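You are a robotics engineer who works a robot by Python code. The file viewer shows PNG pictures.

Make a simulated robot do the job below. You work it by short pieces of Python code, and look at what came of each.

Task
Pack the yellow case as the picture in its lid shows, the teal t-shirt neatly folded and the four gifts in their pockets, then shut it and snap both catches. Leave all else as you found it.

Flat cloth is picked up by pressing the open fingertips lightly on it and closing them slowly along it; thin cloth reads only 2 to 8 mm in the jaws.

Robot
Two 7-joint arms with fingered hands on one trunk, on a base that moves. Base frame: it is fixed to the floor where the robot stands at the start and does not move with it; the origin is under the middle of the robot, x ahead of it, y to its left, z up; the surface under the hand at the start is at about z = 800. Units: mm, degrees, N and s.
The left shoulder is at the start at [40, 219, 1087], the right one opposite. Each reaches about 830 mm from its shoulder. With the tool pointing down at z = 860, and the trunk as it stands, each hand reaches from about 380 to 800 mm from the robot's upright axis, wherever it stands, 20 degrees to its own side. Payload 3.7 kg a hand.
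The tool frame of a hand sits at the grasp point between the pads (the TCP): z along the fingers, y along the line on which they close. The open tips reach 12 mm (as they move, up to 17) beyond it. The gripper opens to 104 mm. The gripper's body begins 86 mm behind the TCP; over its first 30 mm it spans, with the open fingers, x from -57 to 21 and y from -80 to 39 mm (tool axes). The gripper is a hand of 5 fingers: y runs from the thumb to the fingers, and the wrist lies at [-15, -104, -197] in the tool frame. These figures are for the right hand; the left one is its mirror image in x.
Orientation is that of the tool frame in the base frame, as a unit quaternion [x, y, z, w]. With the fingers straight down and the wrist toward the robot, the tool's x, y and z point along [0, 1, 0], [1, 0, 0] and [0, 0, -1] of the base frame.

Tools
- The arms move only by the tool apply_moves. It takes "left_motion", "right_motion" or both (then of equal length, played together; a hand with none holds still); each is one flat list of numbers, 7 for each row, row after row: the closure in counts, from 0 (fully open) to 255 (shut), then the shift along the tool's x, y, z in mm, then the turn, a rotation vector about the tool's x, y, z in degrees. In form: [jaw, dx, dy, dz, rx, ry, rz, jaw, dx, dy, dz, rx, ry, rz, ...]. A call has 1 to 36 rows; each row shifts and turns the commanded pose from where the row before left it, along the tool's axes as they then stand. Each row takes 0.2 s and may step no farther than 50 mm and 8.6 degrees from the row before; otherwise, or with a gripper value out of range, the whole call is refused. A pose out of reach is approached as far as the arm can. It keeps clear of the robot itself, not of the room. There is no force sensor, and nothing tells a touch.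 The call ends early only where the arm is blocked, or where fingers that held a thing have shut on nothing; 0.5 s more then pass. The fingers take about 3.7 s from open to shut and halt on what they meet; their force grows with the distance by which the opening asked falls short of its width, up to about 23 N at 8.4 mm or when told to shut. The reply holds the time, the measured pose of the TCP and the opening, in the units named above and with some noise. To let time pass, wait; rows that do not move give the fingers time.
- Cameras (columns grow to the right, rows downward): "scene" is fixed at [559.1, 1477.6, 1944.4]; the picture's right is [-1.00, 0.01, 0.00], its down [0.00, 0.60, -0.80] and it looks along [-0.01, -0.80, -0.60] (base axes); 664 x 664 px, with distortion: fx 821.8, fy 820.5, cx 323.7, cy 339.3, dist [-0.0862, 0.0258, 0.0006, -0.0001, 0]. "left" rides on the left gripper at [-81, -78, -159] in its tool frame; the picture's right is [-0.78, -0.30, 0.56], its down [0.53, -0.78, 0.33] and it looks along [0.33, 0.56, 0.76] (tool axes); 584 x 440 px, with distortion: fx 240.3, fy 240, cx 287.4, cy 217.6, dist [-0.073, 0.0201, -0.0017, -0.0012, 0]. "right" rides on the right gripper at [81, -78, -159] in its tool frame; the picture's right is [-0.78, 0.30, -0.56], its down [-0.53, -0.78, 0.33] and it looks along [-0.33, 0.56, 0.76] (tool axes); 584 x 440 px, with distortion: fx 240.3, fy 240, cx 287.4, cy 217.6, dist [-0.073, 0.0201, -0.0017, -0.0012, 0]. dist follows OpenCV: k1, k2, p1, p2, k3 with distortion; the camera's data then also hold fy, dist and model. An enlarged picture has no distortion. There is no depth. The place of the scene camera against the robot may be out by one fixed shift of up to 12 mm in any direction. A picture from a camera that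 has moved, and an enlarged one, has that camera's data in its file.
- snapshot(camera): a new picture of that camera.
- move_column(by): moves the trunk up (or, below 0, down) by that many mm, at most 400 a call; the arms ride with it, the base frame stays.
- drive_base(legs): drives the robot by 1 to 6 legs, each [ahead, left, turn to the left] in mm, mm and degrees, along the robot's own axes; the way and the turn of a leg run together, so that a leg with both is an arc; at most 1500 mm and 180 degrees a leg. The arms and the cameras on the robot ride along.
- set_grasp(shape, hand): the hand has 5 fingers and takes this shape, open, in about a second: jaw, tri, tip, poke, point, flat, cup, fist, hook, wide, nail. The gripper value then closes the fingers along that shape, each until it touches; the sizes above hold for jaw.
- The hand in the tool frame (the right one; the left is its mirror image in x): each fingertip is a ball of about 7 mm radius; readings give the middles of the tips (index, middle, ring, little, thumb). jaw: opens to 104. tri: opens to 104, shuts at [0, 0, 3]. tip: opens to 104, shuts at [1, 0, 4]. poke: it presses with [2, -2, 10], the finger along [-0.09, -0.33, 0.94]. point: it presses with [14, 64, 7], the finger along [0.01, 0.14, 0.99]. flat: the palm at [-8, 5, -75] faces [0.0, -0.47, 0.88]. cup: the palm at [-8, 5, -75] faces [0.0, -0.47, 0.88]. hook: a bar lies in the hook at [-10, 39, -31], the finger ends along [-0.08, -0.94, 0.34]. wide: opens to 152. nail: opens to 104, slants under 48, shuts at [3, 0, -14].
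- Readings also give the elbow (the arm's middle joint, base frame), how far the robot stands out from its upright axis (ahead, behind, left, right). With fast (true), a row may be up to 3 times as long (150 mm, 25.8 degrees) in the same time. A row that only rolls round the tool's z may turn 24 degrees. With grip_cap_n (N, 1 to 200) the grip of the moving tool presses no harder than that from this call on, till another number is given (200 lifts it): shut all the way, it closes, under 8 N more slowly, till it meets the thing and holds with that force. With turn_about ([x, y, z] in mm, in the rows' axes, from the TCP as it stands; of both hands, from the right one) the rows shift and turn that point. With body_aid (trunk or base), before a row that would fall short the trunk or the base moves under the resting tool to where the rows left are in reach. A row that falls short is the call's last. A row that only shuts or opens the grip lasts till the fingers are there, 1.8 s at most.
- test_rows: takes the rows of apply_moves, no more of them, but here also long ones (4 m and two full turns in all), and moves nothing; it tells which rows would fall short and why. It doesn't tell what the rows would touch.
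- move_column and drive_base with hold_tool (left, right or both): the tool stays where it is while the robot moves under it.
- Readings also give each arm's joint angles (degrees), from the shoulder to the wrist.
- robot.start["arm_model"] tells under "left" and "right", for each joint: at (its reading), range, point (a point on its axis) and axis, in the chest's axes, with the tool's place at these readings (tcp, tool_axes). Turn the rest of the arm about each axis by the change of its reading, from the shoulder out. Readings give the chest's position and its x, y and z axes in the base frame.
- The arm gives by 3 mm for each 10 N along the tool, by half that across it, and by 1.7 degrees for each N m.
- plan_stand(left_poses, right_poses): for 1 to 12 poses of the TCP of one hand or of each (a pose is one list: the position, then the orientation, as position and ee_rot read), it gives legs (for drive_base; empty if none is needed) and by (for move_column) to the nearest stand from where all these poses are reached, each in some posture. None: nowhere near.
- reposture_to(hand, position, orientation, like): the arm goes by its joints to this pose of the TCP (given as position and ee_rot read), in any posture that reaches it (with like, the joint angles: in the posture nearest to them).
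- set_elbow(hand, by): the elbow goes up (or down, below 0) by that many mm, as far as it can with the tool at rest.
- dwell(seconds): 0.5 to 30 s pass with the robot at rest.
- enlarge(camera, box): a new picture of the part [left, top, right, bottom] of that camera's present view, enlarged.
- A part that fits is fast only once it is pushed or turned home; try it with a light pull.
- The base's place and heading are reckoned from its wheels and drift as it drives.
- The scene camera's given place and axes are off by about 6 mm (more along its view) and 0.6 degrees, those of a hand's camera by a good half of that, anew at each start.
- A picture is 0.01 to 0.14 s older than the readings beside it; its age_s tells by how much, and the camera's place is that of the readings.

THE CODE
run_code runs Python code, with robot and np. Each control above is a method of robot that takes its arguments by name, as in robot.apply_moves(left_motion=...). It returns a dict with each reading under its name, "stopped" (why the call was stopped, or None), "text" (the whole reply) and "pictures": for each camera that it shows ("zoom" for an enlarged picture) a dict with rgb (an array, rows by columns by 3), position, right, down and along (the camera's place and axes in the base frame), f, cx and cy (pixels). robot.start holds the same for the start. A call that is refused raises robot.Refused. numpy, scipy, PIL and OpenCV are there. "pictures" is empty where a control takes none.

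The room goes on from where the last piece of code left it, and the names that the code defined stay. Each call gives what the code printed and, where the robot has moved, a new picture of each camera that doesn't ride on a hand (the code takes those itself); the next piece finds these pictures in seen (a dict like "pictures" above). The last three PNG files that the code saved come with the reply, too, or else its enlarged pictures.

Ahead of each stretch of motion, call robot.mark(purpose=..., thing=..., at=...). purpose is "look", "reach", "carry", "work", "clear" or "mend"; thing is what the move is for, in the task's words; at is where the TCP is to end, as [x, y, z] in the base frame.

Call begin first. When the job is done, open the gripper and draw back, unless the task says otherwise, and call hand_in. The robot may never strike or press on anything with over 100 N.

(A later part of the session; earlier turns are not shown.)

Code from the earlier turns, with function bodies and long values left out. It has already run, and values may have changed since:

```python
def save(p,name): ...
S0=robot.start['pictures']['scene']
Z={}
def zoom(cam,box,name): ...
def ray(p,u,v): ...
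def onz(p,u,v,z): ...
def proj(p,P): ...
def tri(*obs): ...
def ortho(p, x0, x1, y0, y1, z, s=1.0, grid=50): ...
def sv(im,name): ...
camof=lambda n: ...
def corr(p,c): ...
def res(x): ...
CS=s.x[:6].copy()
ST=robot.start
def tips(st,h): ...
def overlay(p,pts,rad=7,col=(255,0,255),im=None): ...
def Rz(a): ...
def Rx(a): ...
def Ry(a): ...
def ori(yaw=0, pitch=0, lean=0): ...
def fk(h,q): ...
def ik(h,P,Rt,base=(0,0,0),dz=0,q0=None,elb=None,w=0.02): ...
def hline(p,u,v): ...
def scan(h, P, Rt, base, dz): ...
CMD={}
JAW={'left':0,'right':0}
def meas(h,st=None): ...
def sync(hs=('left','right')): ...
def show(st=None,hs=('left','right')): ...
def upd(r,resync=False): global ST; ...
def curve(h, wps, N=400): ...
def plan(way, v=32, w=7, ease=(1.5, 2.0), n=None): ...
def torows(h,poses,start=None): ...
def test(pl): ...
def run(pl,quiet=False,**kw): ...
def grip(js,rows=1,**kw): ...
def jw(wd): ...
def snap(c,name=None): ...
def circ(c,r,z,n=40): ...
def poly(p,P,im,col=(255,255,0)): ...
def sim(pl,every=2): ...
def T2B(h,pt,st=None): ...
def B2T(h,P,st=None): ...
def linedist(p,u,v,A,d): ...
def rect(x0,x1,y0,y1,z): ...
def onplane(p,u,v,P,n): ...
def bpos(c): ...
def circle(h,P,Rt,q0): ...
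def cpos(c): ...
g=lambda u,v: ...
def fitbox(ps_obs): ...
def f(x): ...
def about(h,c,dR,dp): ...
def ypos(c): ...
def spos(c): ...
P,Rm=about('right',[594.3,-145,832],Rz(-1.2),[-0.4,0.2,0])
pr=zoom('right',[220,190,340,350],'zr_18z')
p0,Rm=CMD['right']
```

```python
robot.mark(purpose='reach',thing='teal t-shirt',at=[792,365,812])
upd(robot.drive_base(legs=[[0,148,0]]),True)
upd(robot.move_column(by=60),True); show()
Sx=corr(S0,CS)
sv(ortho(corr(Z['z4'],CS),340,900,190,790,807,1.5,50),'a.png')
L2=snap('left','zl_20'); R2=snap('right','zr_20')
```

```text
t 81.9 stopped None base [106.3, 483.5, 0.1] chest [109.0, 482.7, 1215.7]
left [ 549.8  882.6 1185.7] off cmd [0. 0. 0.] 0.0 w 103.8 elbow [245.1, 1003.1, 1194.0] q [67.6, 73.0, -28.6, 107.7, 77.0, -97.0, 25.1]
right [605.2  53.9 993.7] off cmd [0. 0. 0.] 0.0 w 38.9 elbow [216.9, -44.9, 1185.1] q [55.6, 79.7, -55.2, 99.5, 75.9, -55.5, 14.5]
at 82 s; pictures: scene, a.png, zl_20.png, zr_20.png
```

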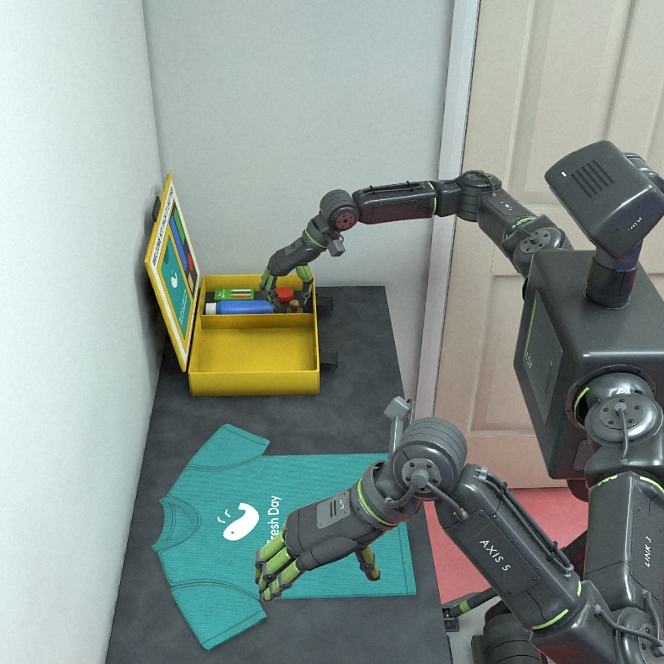

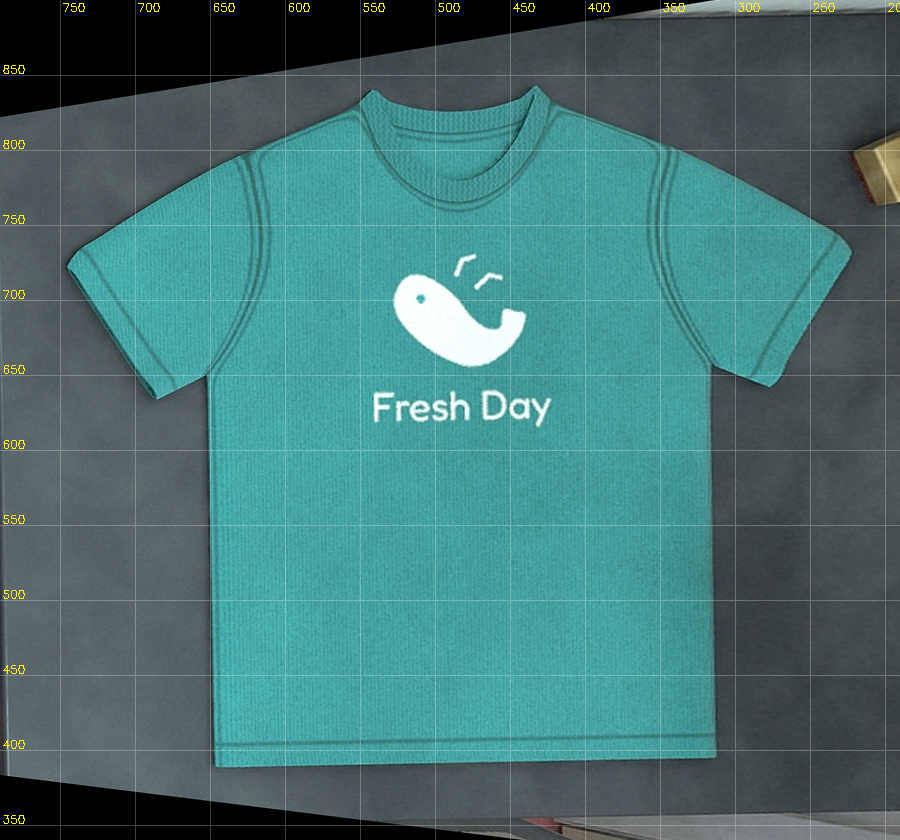

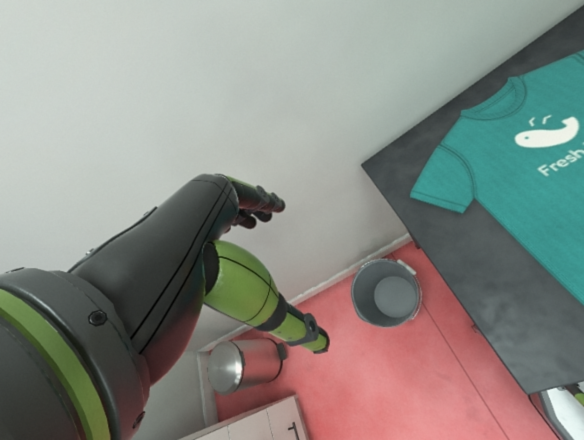

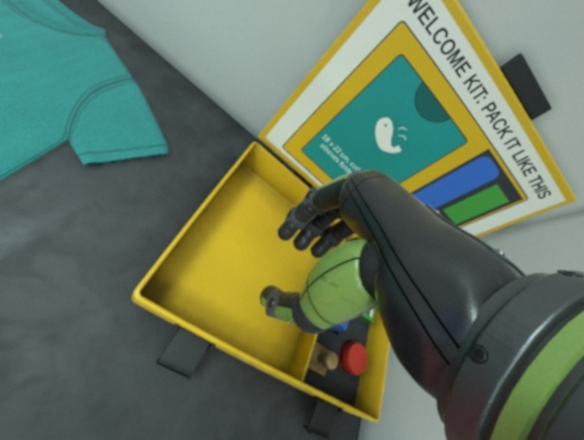

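```python
RD=ori(1,0,0)
GR=np.array([783,366,850.]); GL=np.array([778,606,850.])
pl=plan({'right':[([700,260,950],ori(3,0,0),163),(GR,RD,165)],'left':[([700,690,1000],RD,110),(GL,RD,165)]},v=40)
sim(pl,4); r=test(pl)
if r['text'].startswith('every'):
    run(pl)
    Z['zr_21']=pr=robot.enlarge(camera='right',box=[120,100,380,380])['pictures']['zoom']; Z['zl_21']=pl_=robot.enlarge(camera='left',box=[200,100,460,380])['pictures']['zoom']
    sv(np.hstack([pl_['rgb'],pr['rgb']]),'b.png')
    sv(np.hstack([ortho(pl_,700,880,480,660,807,3,20),ortho(pr,700,880,310,490,807,3,20)]),'a.png')
    ps=zoom('scene',[130,420,330,620],'zs21'); ps=corr(ps,CS)
    sv(overlay(ps,np.vstack([tips(ST,'right'),tips(ST,'left')])),'zs21.png')
```

```text
r 0 [608.  63. 994.] wr [ 506.   36. 1191.] el [ 223.  -44. 1179.] q [ 56.  78. -55.  99.  74. -57.  16.] err 0.0
r 4 [650. 167. 980.] wr [ 547.  143. 1177.] el [ 297.   -7. 1142.] q [ 60.  61. -58. 101.  58. -66.  33.] err 0.0
r 8 [701. 262. 949.] wr [ 598.  241. 1146.] el [ 369.   60. 1113.] q [ 63.  43. -63.  91.  46. -69.  42.] err 0.0
r 12 [765. 346. 875.] wr [ 661.  329. 1072.] el [ 419.  163. 1086.] q [ 63.  22. -67.  64.  38. -60.  43.] err 0.0
r 14 [783. 366. 850.] wr [ 679.  349. 1047.] el [ 428.  200. 1082.] q [ 63.  15. -68.  53.  37. -55.  42.] err 0.0
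l 0 [ 556.  873. 1180.] wr [ 451.  888. 1377.] el [ 253.  999. 1191.] q [ 67.  72. -29. 108.  76. -96.  26.] err 0.0
l 4 [ 632.  773. 1096.] wr [ 527.  787. 1293.] el [ 332.  949. 1146.] q [ 65.  54. -41. 106.  57. -92.  37.] err 0.0
l 8 [701. 688. 998.] wr [ 597.  702. 1195.] el [ 383.  880. 1102.] q [ 61.  37. -51.  93.  42. -83.  42.] err 0.0
l 12 [764. 620. 882.] wr [ 659.  634. 1079.] el [ 412.  792. 1068.] q [ 59.  20. -58.  65.  32. -65.  41.] err 0.0
l 14 [778. 606. 850.] wr [ 673.  619. 1047.] el [ 418.  763. 1064.] q [ 59.  14. -59.  55.  30. -59.  40.] err 0.0
15 rows: every row is in reach
left fingertips at the last pose, as now bent (base frame): [[835.0, 601.0, 849.0], [836.0, 618.0, 848.0], [837.0, 635.0, 852.0], [833.0, 650.0, 871.0], [718.0, 605.0, 850.0]]
right fingertips at the last pose, as now bent (base frame): [[810.0, 372.0, 846.0], [810.0, 355.0, 846.0], [811.0, 339.0, 850.0], [813.0, 323.0, 862.0], [757.0, 365.0, 847.0]]
t 86.0 stopped None base [106.2, 483.5, 0.1] chest [111.8, 482.6, 1216.2]
right [784.3 365.5 850.3] off cmd [ 1.3 -0.5  0.3] 0.2 w 38.0 elbow [427.0, 196.9, 1078.9] q [62.1, 15.8, -66.3, 54.9, 35.7, -56.5, 41.7]
left [777.9 605.1 851.8] off cmd [-0.1 -0.9  1.8] 0.3 w 37.7 elbow [416.1, 768.0, 1062.0] q [58.3, 14.7, -58.5, 57.5, 29.2, -60.2, 40.9]
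at 86 s; pictures: scene, b.png, a.png, zs21.png
```

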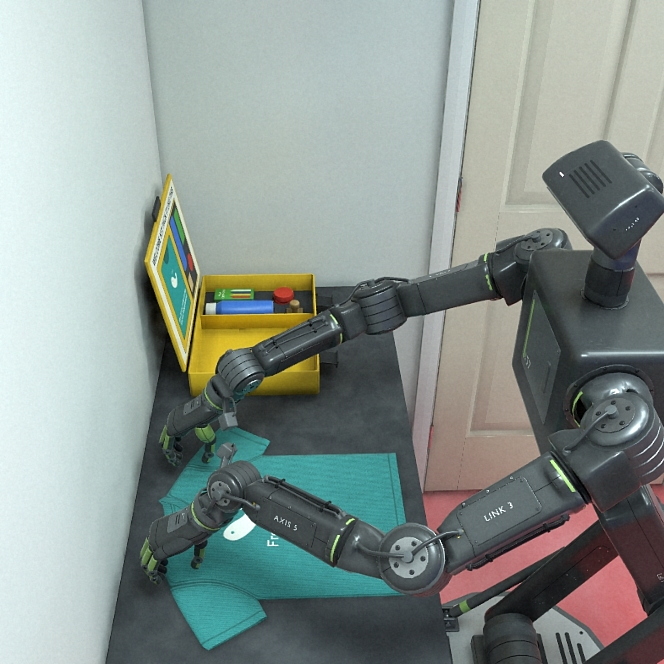

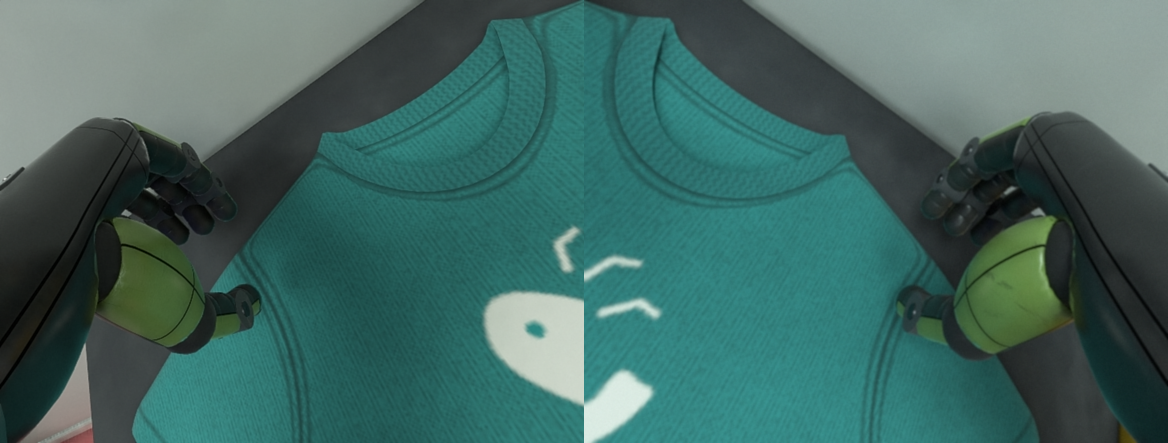

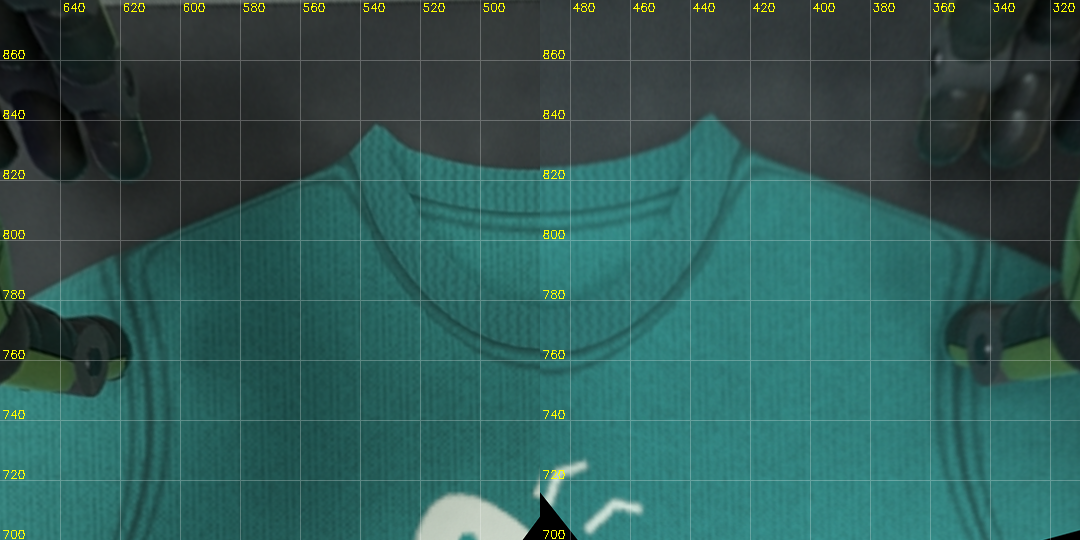

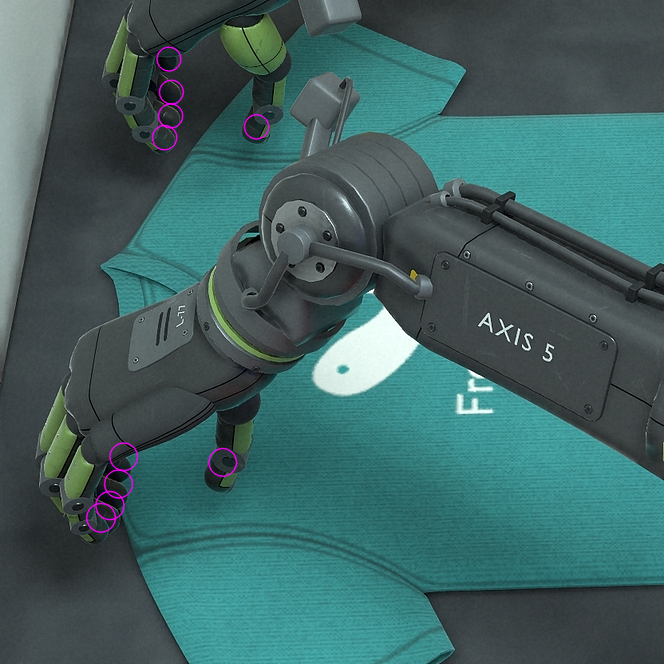

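```python
def ft(): 
    for h in('left','right'): print(h,ST[h+'_fingertips'])
ft()
run(plan({'right':[([780.5,366.5,818],RD,165)],'left':[([778,601,818],RD,165)]},v=10,ease=(1,2.5)))
ft()
def handviews(box=(220,170,340,330),name='b.png'):
    l,t,r_,b=box
    a=robot.enlarge(camera='left',box=[584-r_,t,584-l,b])['pictures']['zoom']; c=robot.enlarge(camera='right',box=[l,t,r_,b])['pictures']['zoom']
    sv(np.hstack([a['rgb'],c['rgb']]),name); return a,c
a,c=handviews()
ps=zoom('scene',[135,545,215,625],'zs22'); ps2=zoom('scene',[155,425,235,505],'zs23')
```

```text
left [[-6.2, 24.6, 4.0], [11.2, 25.0, 3.2], [26.7, 27.0, 0.0], [43.2, 27.9, -12.1], [-0.9, -25.7, 3.4]]
right [[6.1, 26.3, 3.6], [-11.5, 24.7, 3.7], [-27.8, 25.7, 0.4], [-43.0, 27.5, -11.6], [-0.3, -25.8, 3.0]]
t 87.5 stopped None base [106.2, 483.5, 0.1] chest [111.7, 482.5, 1215.7]
right [781.2 365.4 817.6] off cmd [ 0.7 -1.1 -0.4] 0.2 w 38.0 elbow [423.7, 203.8, 1069.1] q [60.5, 14.6, -68.6, 51.1, 35.3, -51.9, 42.7]
left [777.8 600.5 820.2] off cmd [-0.2 -0.5  2.2] 0.2 w 37.7 elbow [413.0, 754.0, 1053.1] q [56.7, 12.2, -59.0, 52.0, 27.7, -55.7, 40.7]
left [[-6.2, 24.6, 4.0], [11.2, 25.0, 3.2], [26.7, 27.0, 0.0], [43.2, 27.9, -12.1], [-0.9, -25.7, 3.4]]
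right [[6.1, 26.3, 3.6], [-11.5, 24.7, 3.7], [-27.8, 25.7, 0.4], [-43.0, 27.5, -11.6], [-0.3, -25.8, 3.0]]
at 87 s; pictures: scene, b.png, zs22.png, zs23.png
```

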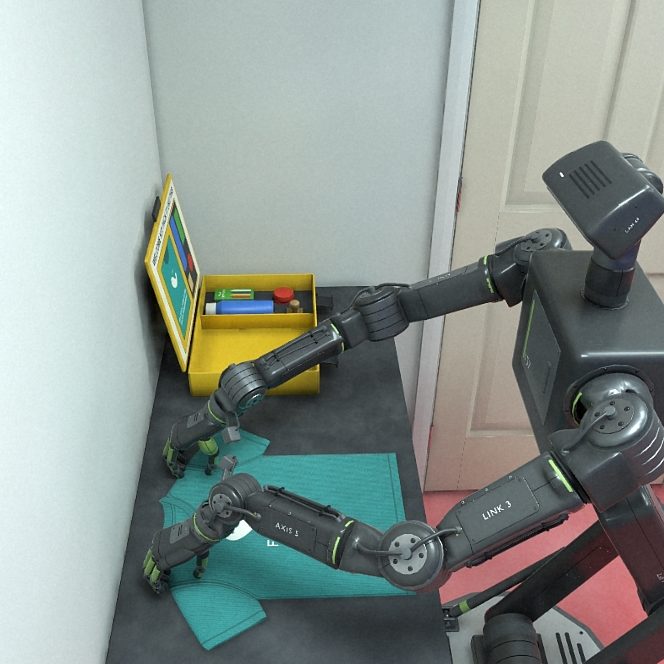

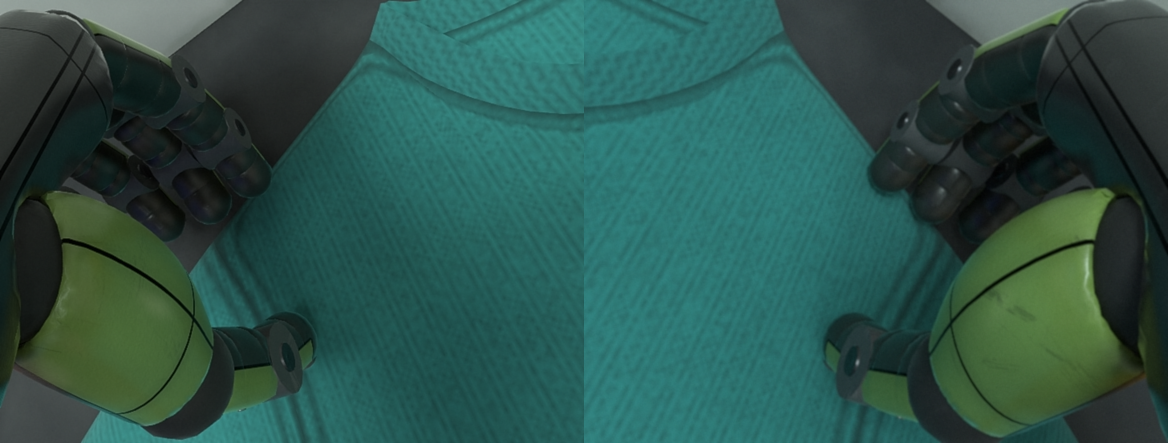

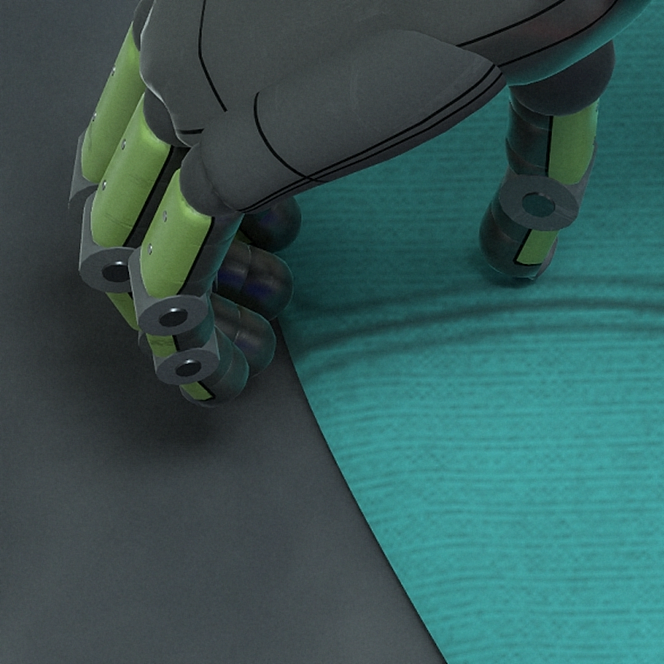

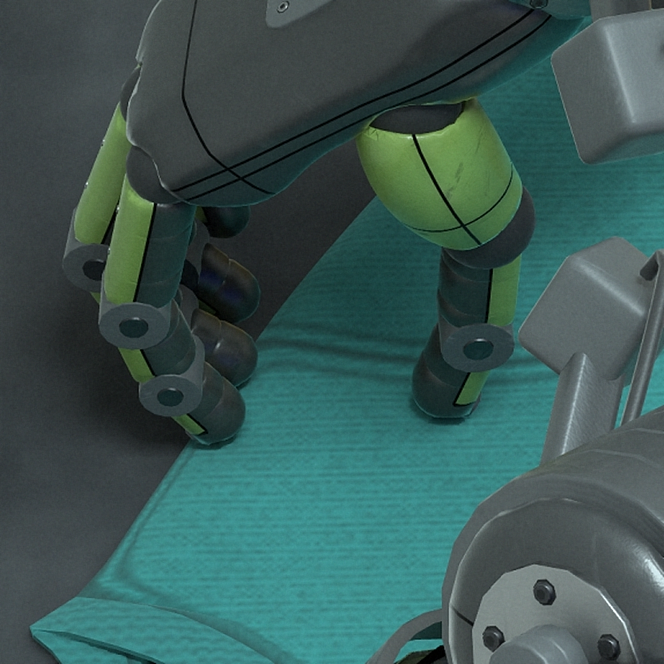

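```python
def nudge(d,rows=1,**kw):
    return run({h:[(CMD[h][0]+np.array(v,float)*(i+1)/rows,CMD[h][1],JAW[h]) for i in range(rows)] for h,v in d.items()},**kw)
nudge({'right':[0,0,-3],'left':[-1,0,-4]},2); ft()
a,c=handviews()
```

```text
t 88.3 stopped None base [106.2, 483.5, 0.1] chest [110.8, 482.7, 1215.7]
right [781.6 365.8 816.4] off cmd [ 1.1 -0.7  1.4] 0.0 w 38.3 elbow [424.0, 205.0, 1068.9] q [60.5, 14.2, -68.6, 50.3, 35.4, -51.5, 42.4]
left [776.6 599.9 816.4] off cmd [-0.4 -1.1  2.4] 0.2 w 37.7 elbow [413.0, 753.2, 1050.9] q [56.4, 12.0, -59.1, 51.6, 27.5, -55.1, 40.8]
left [[-6.2, 24.6, 4.0], [11.2, 25.0, 3.2], [26.7, 27.0, 0.0], [43.2, 27.9, -12.1], [-0.9, -25.7, 3.4]]
right [[6.1, 26.3, 3.6], [-11.5, 24.7, 3.7], [-27.8, 25.7, 0.4], [-43.0, 27.5, -11.6], [0.0, -27.2, 2.7]]
at 88 s; pictures: scene, b.png
```

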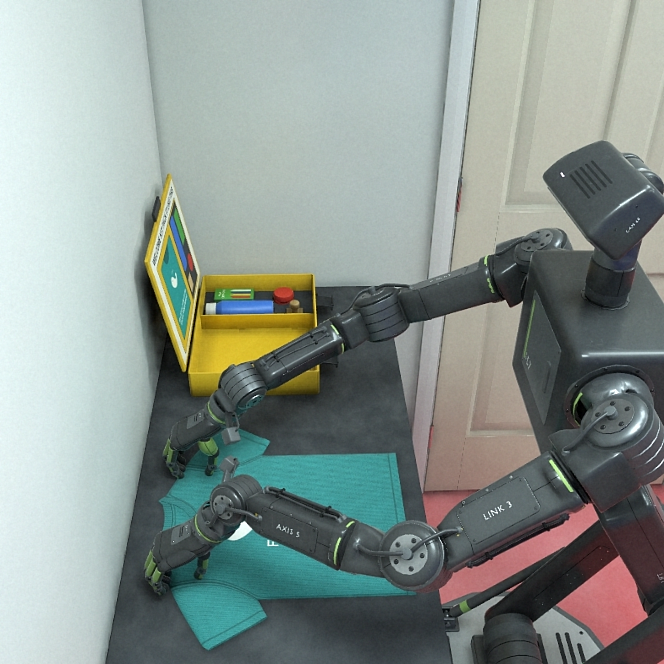

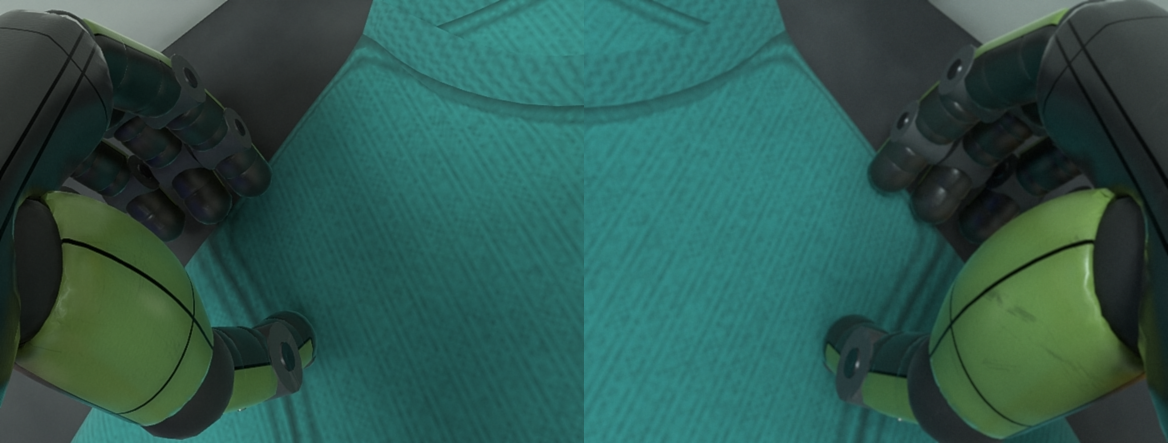

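```python
nudge({'left':[0,0,-2.5]},1); ft()
```

```text
t 89.0 stopped None base [106.2, 483.5, 0.1] chest [110.5, 482.7, 1215.8]
left [776.8 599.9 816. ] off cmd [-0.2 -1.1  4.5] 0.2 w 37.7 elbow [412.8, 752.1, 1051.1] q [56.4, 11.9, -59.0, 51.4, 27.4, -55.0, 40.8]
left [[-6.2, 24.6, 4.0], [11.2, 25.0, 3.2], [26.7, 27.0, 0.0], [43.2, 27.9, -12.1], [-0.9, -25.7, 3.4]]
right [[6.1, 26.3, 3.6], [-10.0, 26.3, 4.1], [-27.8, 25.7, 0.4], [-43.0, 27.5, -11.6], [-0.4, -25.7, 2.9]]
at 89 s; pictures: scene
```

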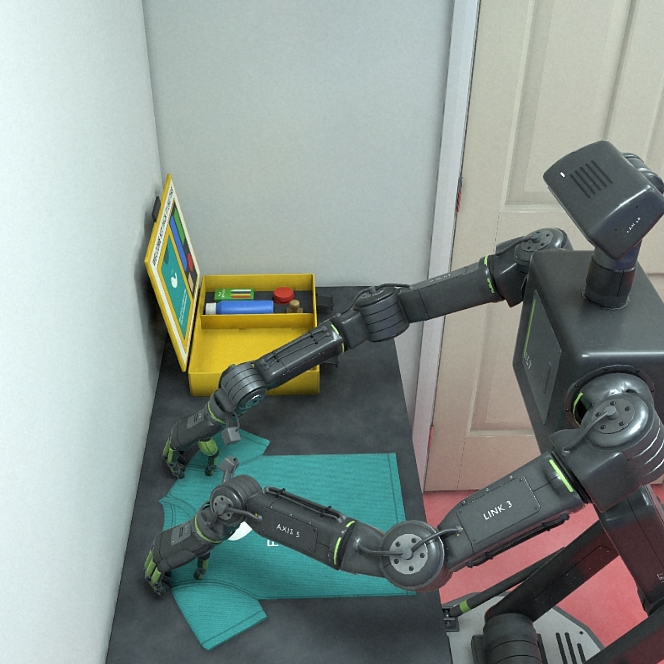

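```python
robot.mark(purpose='work',thing='teal t-shirt',at=[780,366,816])
grip({'right':255,'left':255},rows=6,grip_cap_n=200); ft()
a,c=handviews()
ps=zoom('scene',[135,545,215,625],'zs22'); ps2=zoom('scene',[155,425,235,505],'zs23')
```

```text
t 91.0 stopped None base [106.2, 483.5, 0.1] chest [110.3, 482.9, 1215.5]
right [781.3 366.5 816.7] off cmd [0.8 0.  1.7] 0.2 w 10.1 elbow [424.0, 205.0, 1068.9] q [60.4, 14.3, -68.6, 50.5, 35.3, -51.4, 42.5]
left [776.5 600.2 816. ] off cmd [-0.5 -0.8  4.5] 0.3 w 9.3 elbow [411.8, 753.1, 1051.1] q [56.3, 12.0, -59.0, 51.5, 27.3, -54.9, 40.9]
left [[-6.8, 12.7, 5.0], [11.1, 9.1, 2.4], [26.7, 8.1, 0.5], [43.4, 10.3, -12.7], [-2.4, 0.0, -2.2]]
right [[5.0, 12.5, 3.2], [-9.8, 11.7, 2.2], [-26.8, 8.0, 0.3], [-42.7, 10.1, -12.0], [1.9, -1.8, -1.5]]
at 91 s; pictures: scene, b.png, zs22.png, zs23.png
```

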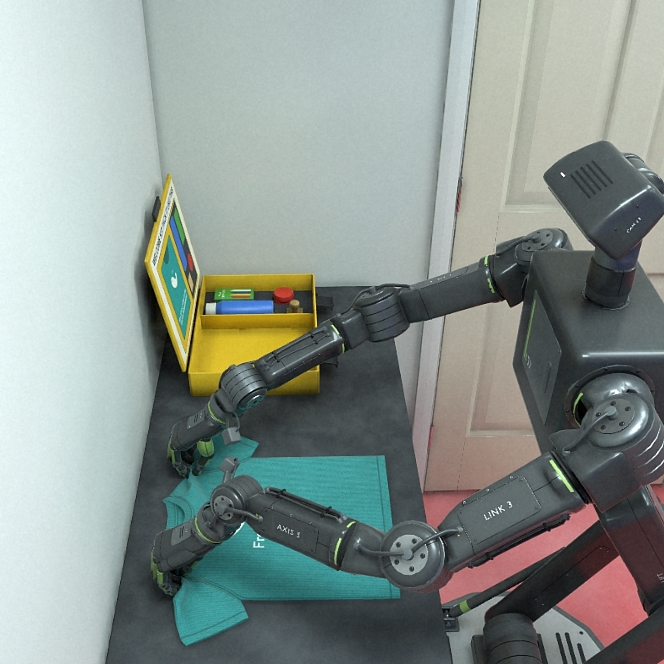

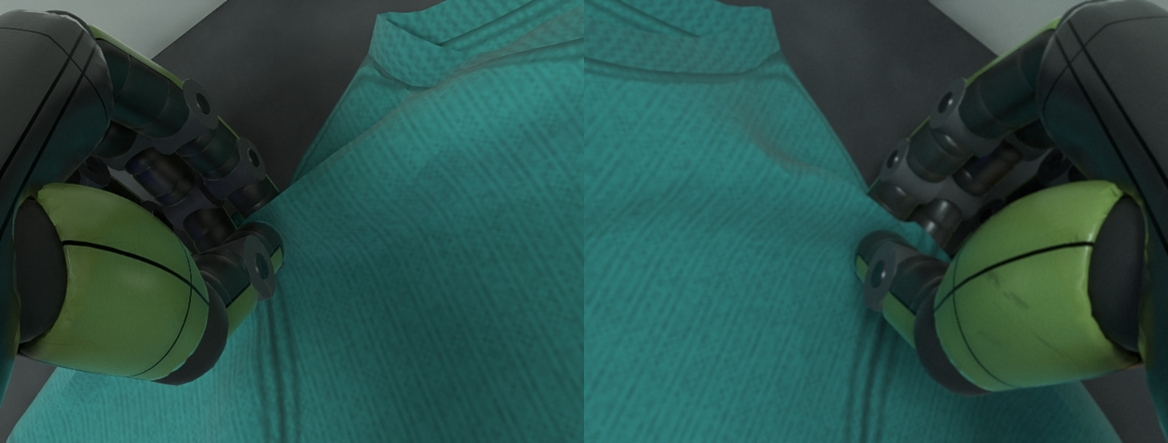

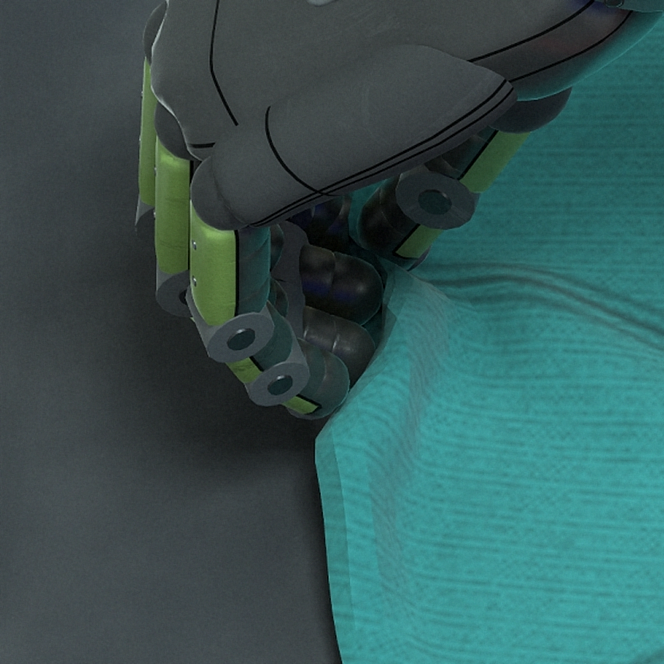

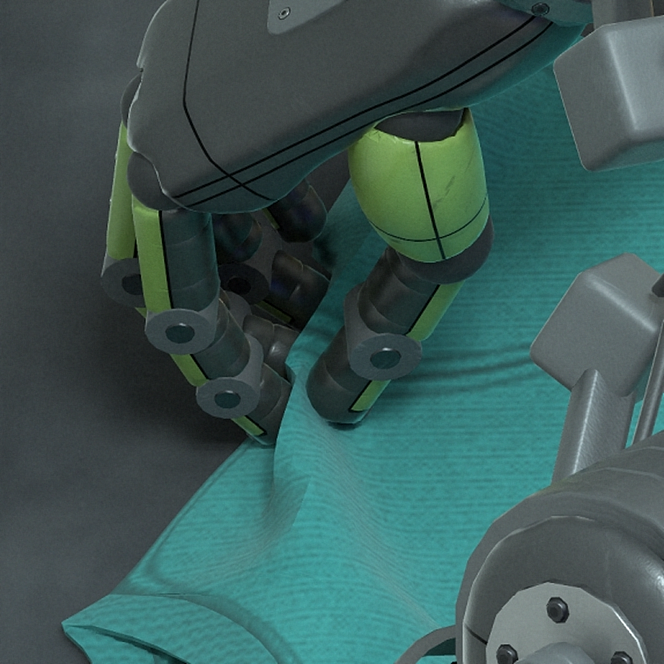

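```python
robot.mark(purpose='carry',thing='teal t-shirt',at=[800,362,1225])
def both(x,z,pitch=0,half=120,yc=483,j=255,yaw=0,lean=0,dx=(0,0),dz=(0,-2)):
    return {'right':([x+dx[0],yc-half,z+dz[0]],ori(1+yaw,pitch,-lean),j),'left':([x-3+dx[1],yc+half,z+dz[1]],ori(1-yaw,pitch,lean),j)}
def seq(*ws): return {h:[w[h] for w in ws] for h in ws[0]}
pl=plan(seq(both(781,850,2,118),both(785,960,10,119)),v=[16,26])
run(pl); ft()
a,c=handviews((120,100,400,400))
ps=zoom('scene',[110,340,430,660],'zs22')
```

```text
t 93.3 stopped None base [106.2, 483.5, 0.1] chest [111.6, 482.6, 1215.4]
right [785.3 364.3 960.5] off cmd [0.3 0.3 0.5] 0.3 w 3.2 elbow [426.1, 154.0, 1108.0] q [67.2, 23.9, -65.8, 74.9, 31.2, -64.7, 49.9]
left [782.  601.6 961.1] off cmd [ 0.  -0.4  3.1] 0.3 w 3.8 elbow [418.0, 796.8, 1083.0] q [62.0, 20.2, -56.3, 75.0, 25.0, -69.0, 46.3]
left [[-6.2, 12.7, 5.6], [11.5, 6.8, 3.6], [26.7, 4.6, 0.1], [43.6, 5.3, -12.6], [-2.3, 1.6, -1.6]]
right [[10.3, 11.0, 5.3], [-11.5, 8.3, 2.4], [-27.6, 4.5, -0.4], [-42.5, 6.5, -11.7], [3.2, -1.2, -0.3]]
at 94 s; pictures: scene, b.png, zs22.png
```

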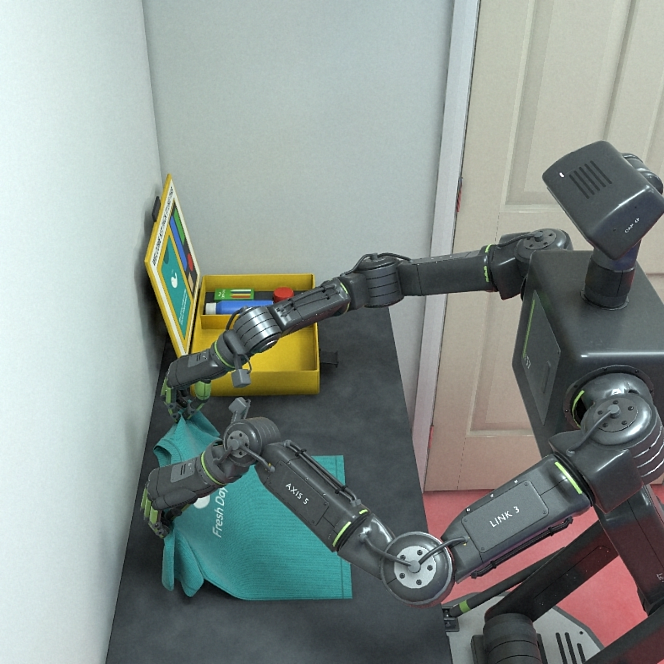

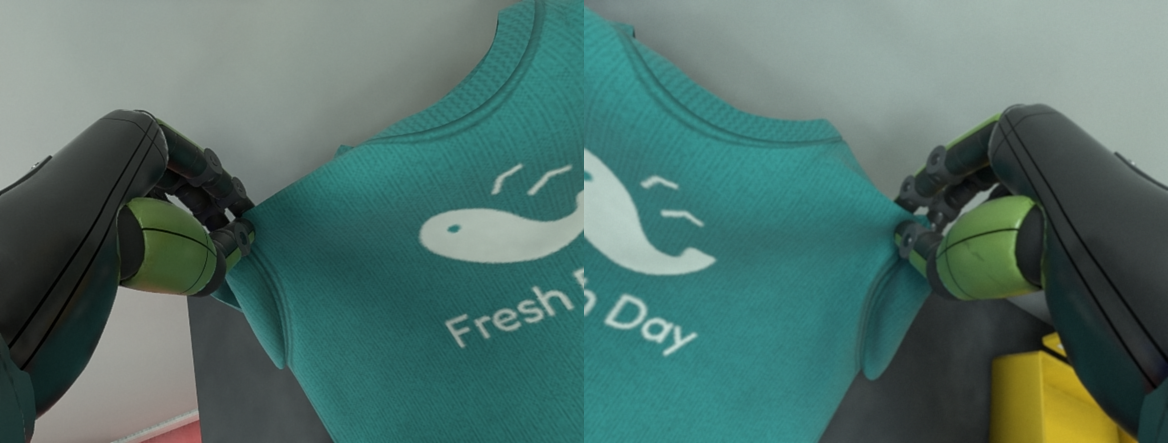

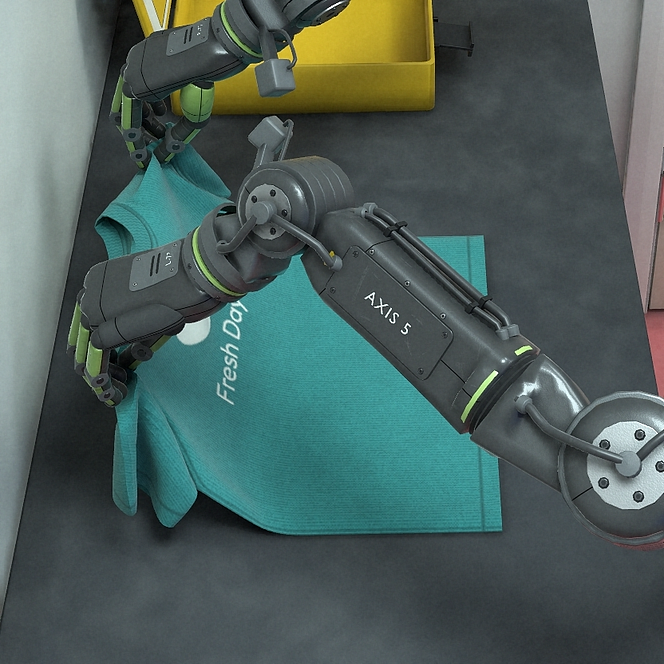

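```python
pl=plan(seq(both(798,1100,30,120),both(812,1222,48,120)),v=30)
r=test(pl)
if r['text'].startswith('every'):
    run(pl); ft()
    a,c=handviews((20,20,440,440))
    ps=zoom('scene',[60,220,420,660],'zs22')
```

```text
11 rows: every row is in reach
left fingertips at the last pose, as now bent (base frame): [[820.0, 597.0, 1229.0], [814.0, 614.0, 1225.0], [810.0, 630.0, 1225.0], [802.0, 646.0, 1235.0], [808.0, 601.0, 1224.0]]
right fingertips at the last pose, as now bent (base frame): [[823.0, 373.0, 1227.0], [819.0, 352.0, 1227.0], [815.0, 336.0, 1225.0], [808.0, 320.0, 1235.0], [811.0, 366.0, 1221.0]]
t 97.2 stopped None base [106.2, 483.5, 0.1] chest [111.5, 482.6, 1217.2]
right [ 812.4  363.1 1221.9] off cmd [ 0.4  0.1 -0.1] 0.2 w 2.9 elbow [431.0, 128.0, 1162.9] q [76.9, 28.7, -59.4, 91.6, 7.7, -62.2, 59.8]
left [ 807.9  602.7 1222.6] off cmd [-1.1 -0.3  2.6] 0.3 w 3.2 elbow [430.0, 820.0, 1139.0] q [72.2, 24.2, -51.9, 91.8, 4.0, -65.3, 54.3]
left [[-3.2, 13.2, 5.2], [11.2, 5.3, 1.3], [26.7, 2.6, -0.3], [42.7, 4.8, -12.2], [-0.7, 1.0, -1.7]]
right [[10.3, 11.0, 5.3], [-10.9, 8.3, 2.9], [-27.1, 4.1, 0.0], [-42.5, 6.5, -11.7], [2.0, -0.2, -0.1]]
at 98 s; pictures: scene, b.png, zs22.png
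```

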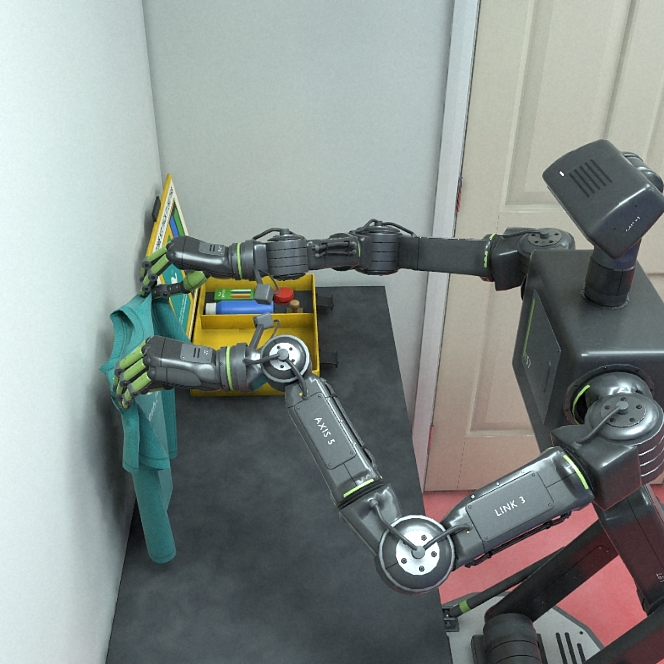

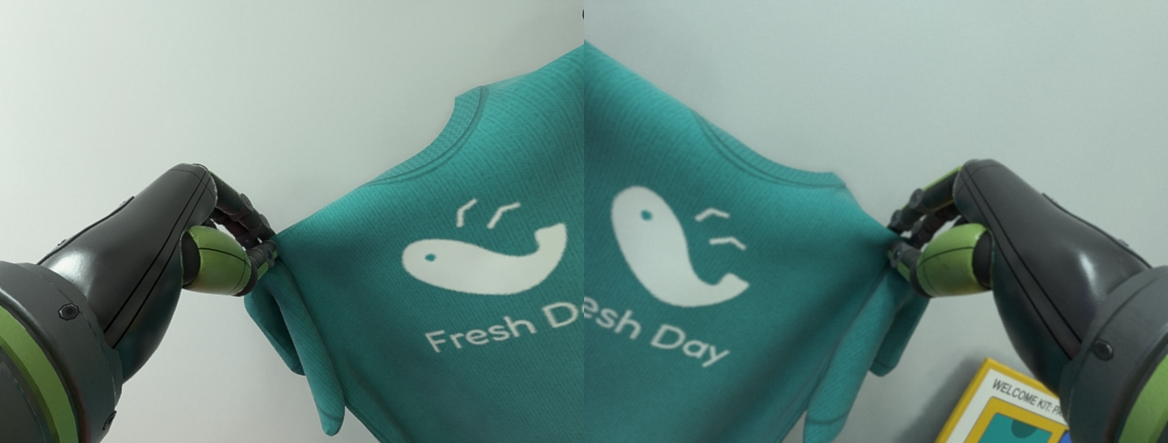

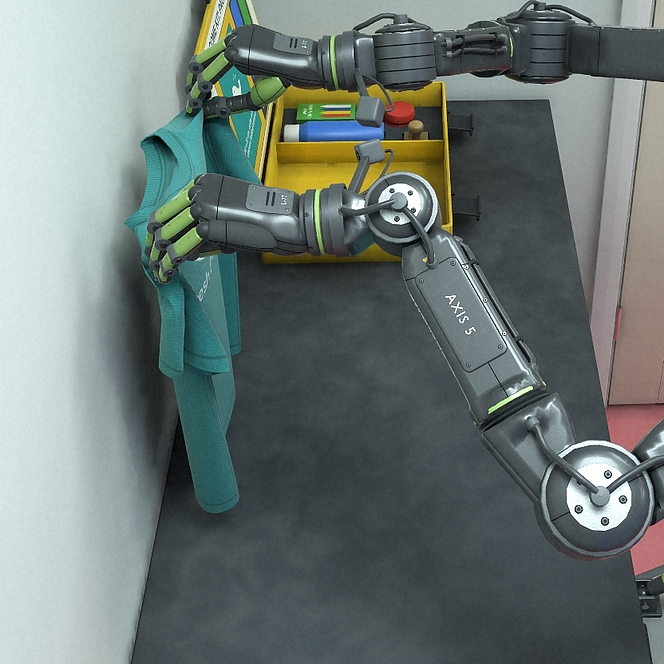

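```python
ps=corr(Z['zs22'],CS)
print('hem',[onplane(ps,218,512,[0,y,0],np.array([0,1,0])).round(0) for y in (620,635,650)])
robot.mark(purpose='carry',thing='teal t-shirt',at=[366,360,832])
for fp,fy in [(50,0),(45,10),(35,12)]:
    pl=plan(seq(both(778,1202,48,120),both(672,1100,45,120,481),both(566,1000,42,120,480,yaw=fy*.4),both(458,900,(42+fp)/2,120,478,yaw=fy*.8),both(366,832,fp,120,478,yaw=fy)),v=26)
    print(fp,fy); r=test(pl)
    if r['text'].startswith('every'): break
sim(pl,5)
```

```text
hem [array([804., 620., 864.]), array([800., 635., 883.]), array([795., 650., 902.])]
50 0
25 rows: every row is in reach
left fingertips at the last pose, as now bent (base frame): [[375.0, 595.0, 838.0], [367.0, 609.0, 835.0], [364.0, 625.0, 834.0], [356.0, 640.0, 843.0], [362.0, 597.0, 833.0]]
right fingertips at the last pose, as now bent (base frame): [[377.0, 368.0, 837.0], [374.0, 347.0, 836.0], [369.0, 331.0, 834.0], [362.0, 315.0, 844.0], [366.0, 360.0, 832.0]]
r 0 [ 804.  363. 1218.] wr [ 588.  344. 1272.] el [ 428.  126. 1159.] q [ 76.  29. -60.  92.   7. -62.  60.] err 0.0
r 5 [ 708.  362. 1137.] wr [ 494.  343. 1198.] el [ 387.   85. 1109.] q [ 64.  37. -62. 116.  -1. -74.  68.] err 0.0
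r 10 [ 617.  360. 1047.] wr [ 405.  342. 1119.] el [ 339.   61. 1064.] q [ 49.  43. -68. 131. -15. -82.  76.] err 0.0
r 15 [524. 359. 960.] wr [ 313.  340. 1031.] el [ 278.   49. 1022.] q [ 33.  46. -81. 137. -41. -86.  84.] err 0.0
r 20 [428. 358. 876.] wr [213. 339. 933.] el [216.  51. 990.] q [ 17.  45. -95. 129. -70. -90.  97.] err 0.0
r 24 [366. 358. 832.] wr [148. 339. 879.] el [183.  63. 973.] q [   9.   42. -101.  118.  -83.  -95.  105.] err 0.0
l 0 [ 801.  603. 1216.] wr [ 585.  614. 1270.] el [ 428.  821. 1134.] q [ 71.  25. -52.  93.   3. -65.  55.] err 0.0
l 5 [ 705.  602. 1135.] wr [ 490.  613. 1196.] el [ 383.  859. 1078.] q [ 57.  33. -54. 116.  -5. -77.  62.] err 0.0
l 10 [ 614.  600. 1045.] wr [ 402.  612. 1117.] el [ 328.  882. 1031.] q [ 42.  38. -61. 131. -19. -83.  69.] err 0.0
l 15 [521. 599. 958.] wr [ 309.  610. 1029.] el [257. 897. 994.] q [ 25.  41. -73. 136. -44. -85.  79.] err 0.0
l 20 [425. 598. 874.] wr [209. 609. 931.] el [189. 899. 973.] q [ 10.  42. -87. 127. -73. -87.  94.] err 0.0
l 24 [363. 598. 830.] wr [145. 609. 877.] el [156. 890. 963.] q [  3.  40. -93. 117. -86. -93. 103.] err 0.0
at 98 s; pictures: scene
```

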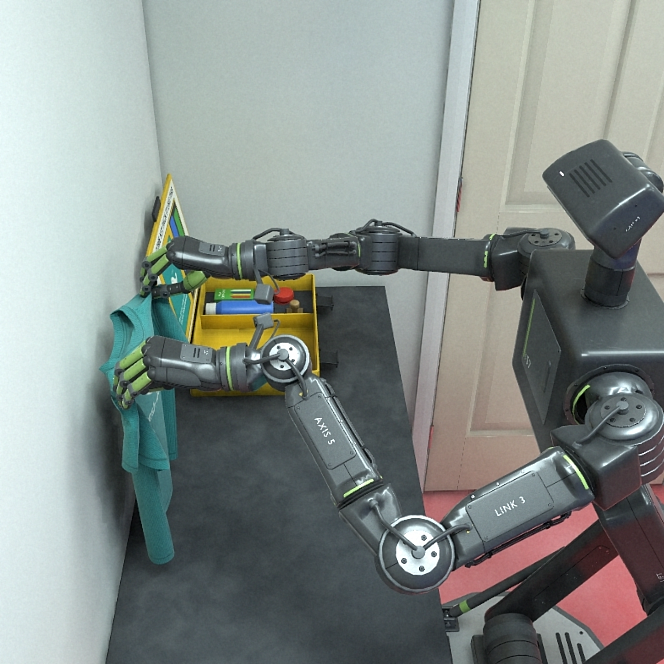

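```python
pl=plan(seq(both(778,1202,48,120),both(672,1100,45,120,481),both(566,1000,42,120,480)),v=26)
run(pl); ft()
a,c=handviews((20,20,440,440))
ps=zoom('scene',[110,320,450,660],'zs22')
```

```text
t 102.4 stopped None base [106.2, 483.5, 0.1] chest [109.1, 482.4, 1216.4]
right [566.9 359.8 999.6] off cmd [ 0.9 -0.2 -0.4] 0.2 w 2.9 elbow [312.2, 52.8, 1044.1] q [41.9, 45.2, -74.9, 137.0, -26.0, -85.4, 79.9]
left [562.1 599.7 999.4] off cmd [-0.9 -0.3  1.4] 0.4 w 3.2 elbow [296.0, 891.2, 1010.9] q [34.7, 39.6, -68.0, 136.4, -28.9, -86.7, 73.4]
left [[-3.2, 13.2, 5.2], [11.2, 5.3, 1.3], [26.7, 2.6, -0.3], [42.7, 4.8, -12.2], [-0.7, 1.0, -1.7]]
right [[10.3, 11.0, 5.3], [-10.9, 8.3, 2.9], [-27.1, 4.1, 0.0], [-42.5, 6.5, -11.7], [2.0, -0.2, -0.1]]
at 103 s; pictures: scene, b.png, zs22.png
```

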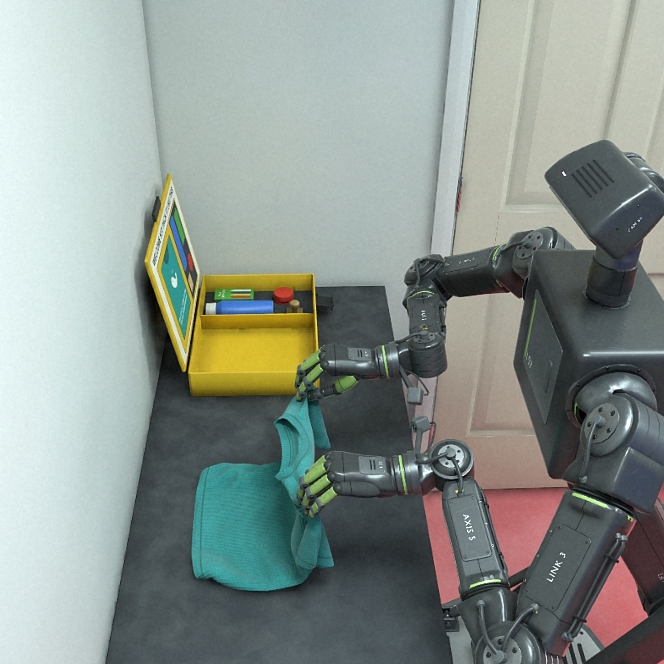

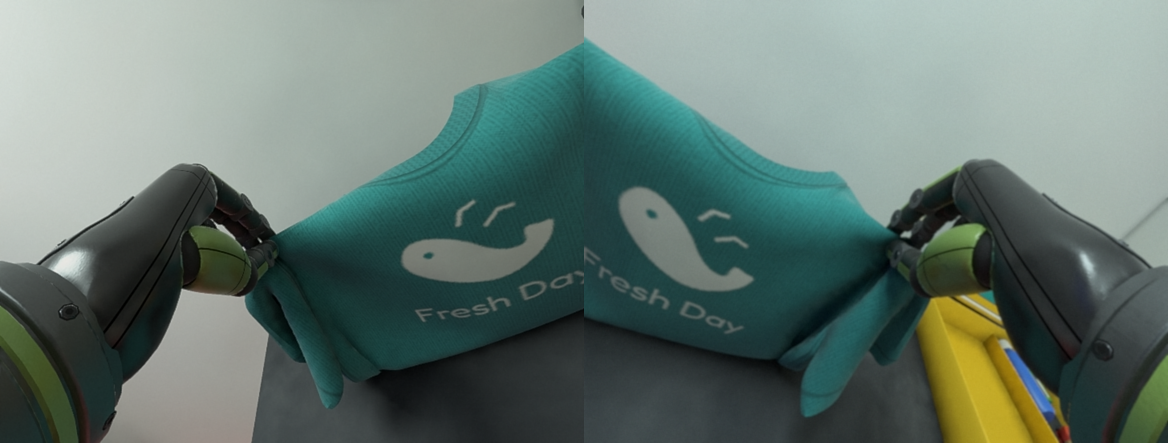

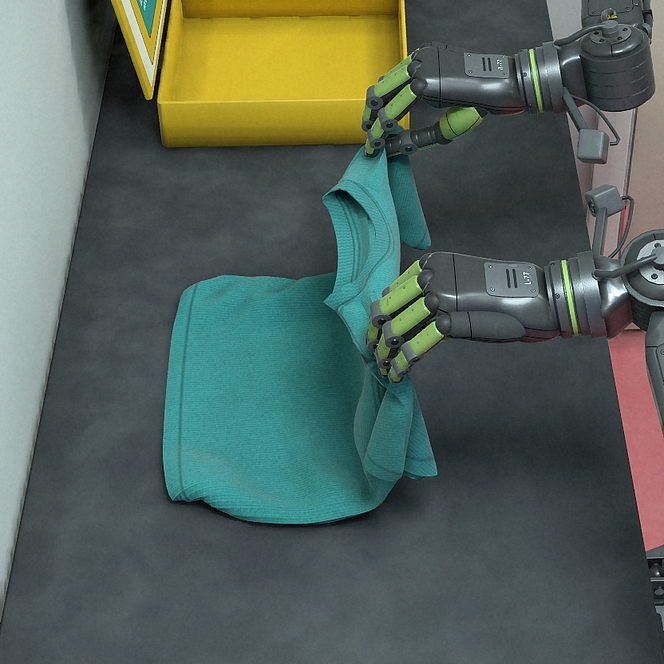

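```python
pl=plan(seq(both(545,985,42,121,480,yaw=38)),v=26)
r=test(pl)
if r['text'].startswith('every'):
    run(pl); ft()
    a,c=handviews((20,20,440,440))
    ps=zoom('scene',[150,340,430,620],'zs22')
```

```text
8 rows: every row is in reach
left fingertips at the last pose, as now bent (base frame): [[550.0, 591.0, 990.0], [552.0, 606.0, 987.0], [559.0, 621.0, 987.0], [563.0, 638.0, 997.0], [541.0, 600.0, 986.0]]
right fingertips at the last pose, as now bent (base frame): [[548.0, 374.0, 988.0], [558.0, 356.0, 988.0], [564.0, 340.0, 987.0], [570.0, 324.0, 998.0], [544.0, 361.0, 985.0]]
t 106.5 stopped None base [106.2, 483.5, 0.1] chest [108.6, 482.5, 1216.4]
right [545.3 359.1 984.9] off cmd [ 0.3  0.1 -0.1] 0.4 w 2.9 elbow [239.1, -27.0, 1127.0] q [41.9, 69.9, -72.4, 130.9, -26.9, -22.4, 90.4]
left [541.3 600.3 984.4] off cmd [-0.7 -0.7  1.4] 0.2 w 3.2 elbow [233.0, 987.2, 1107.1] q [35.4, 66.9, -65.8, 132.4, -21.0, -25.9, 82.0]
left [[-3.2, 13.2, 5.2], [11.8, 6.7, 3.7], [26.7, 2.6, -0.3], [42.7, 4.8, -12.2], [-0.7, 1.0, -1.7]]
right [[10.3, 11.0, 5.3], [-10.9, 8.2, 2.6], [-27.1, 4.1, 0.0], [-42.5, 6.5, -11.7], [2.0, -0.2, -0.1]]
at 107 s; pictures: scene, b.png, zs22.png
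```

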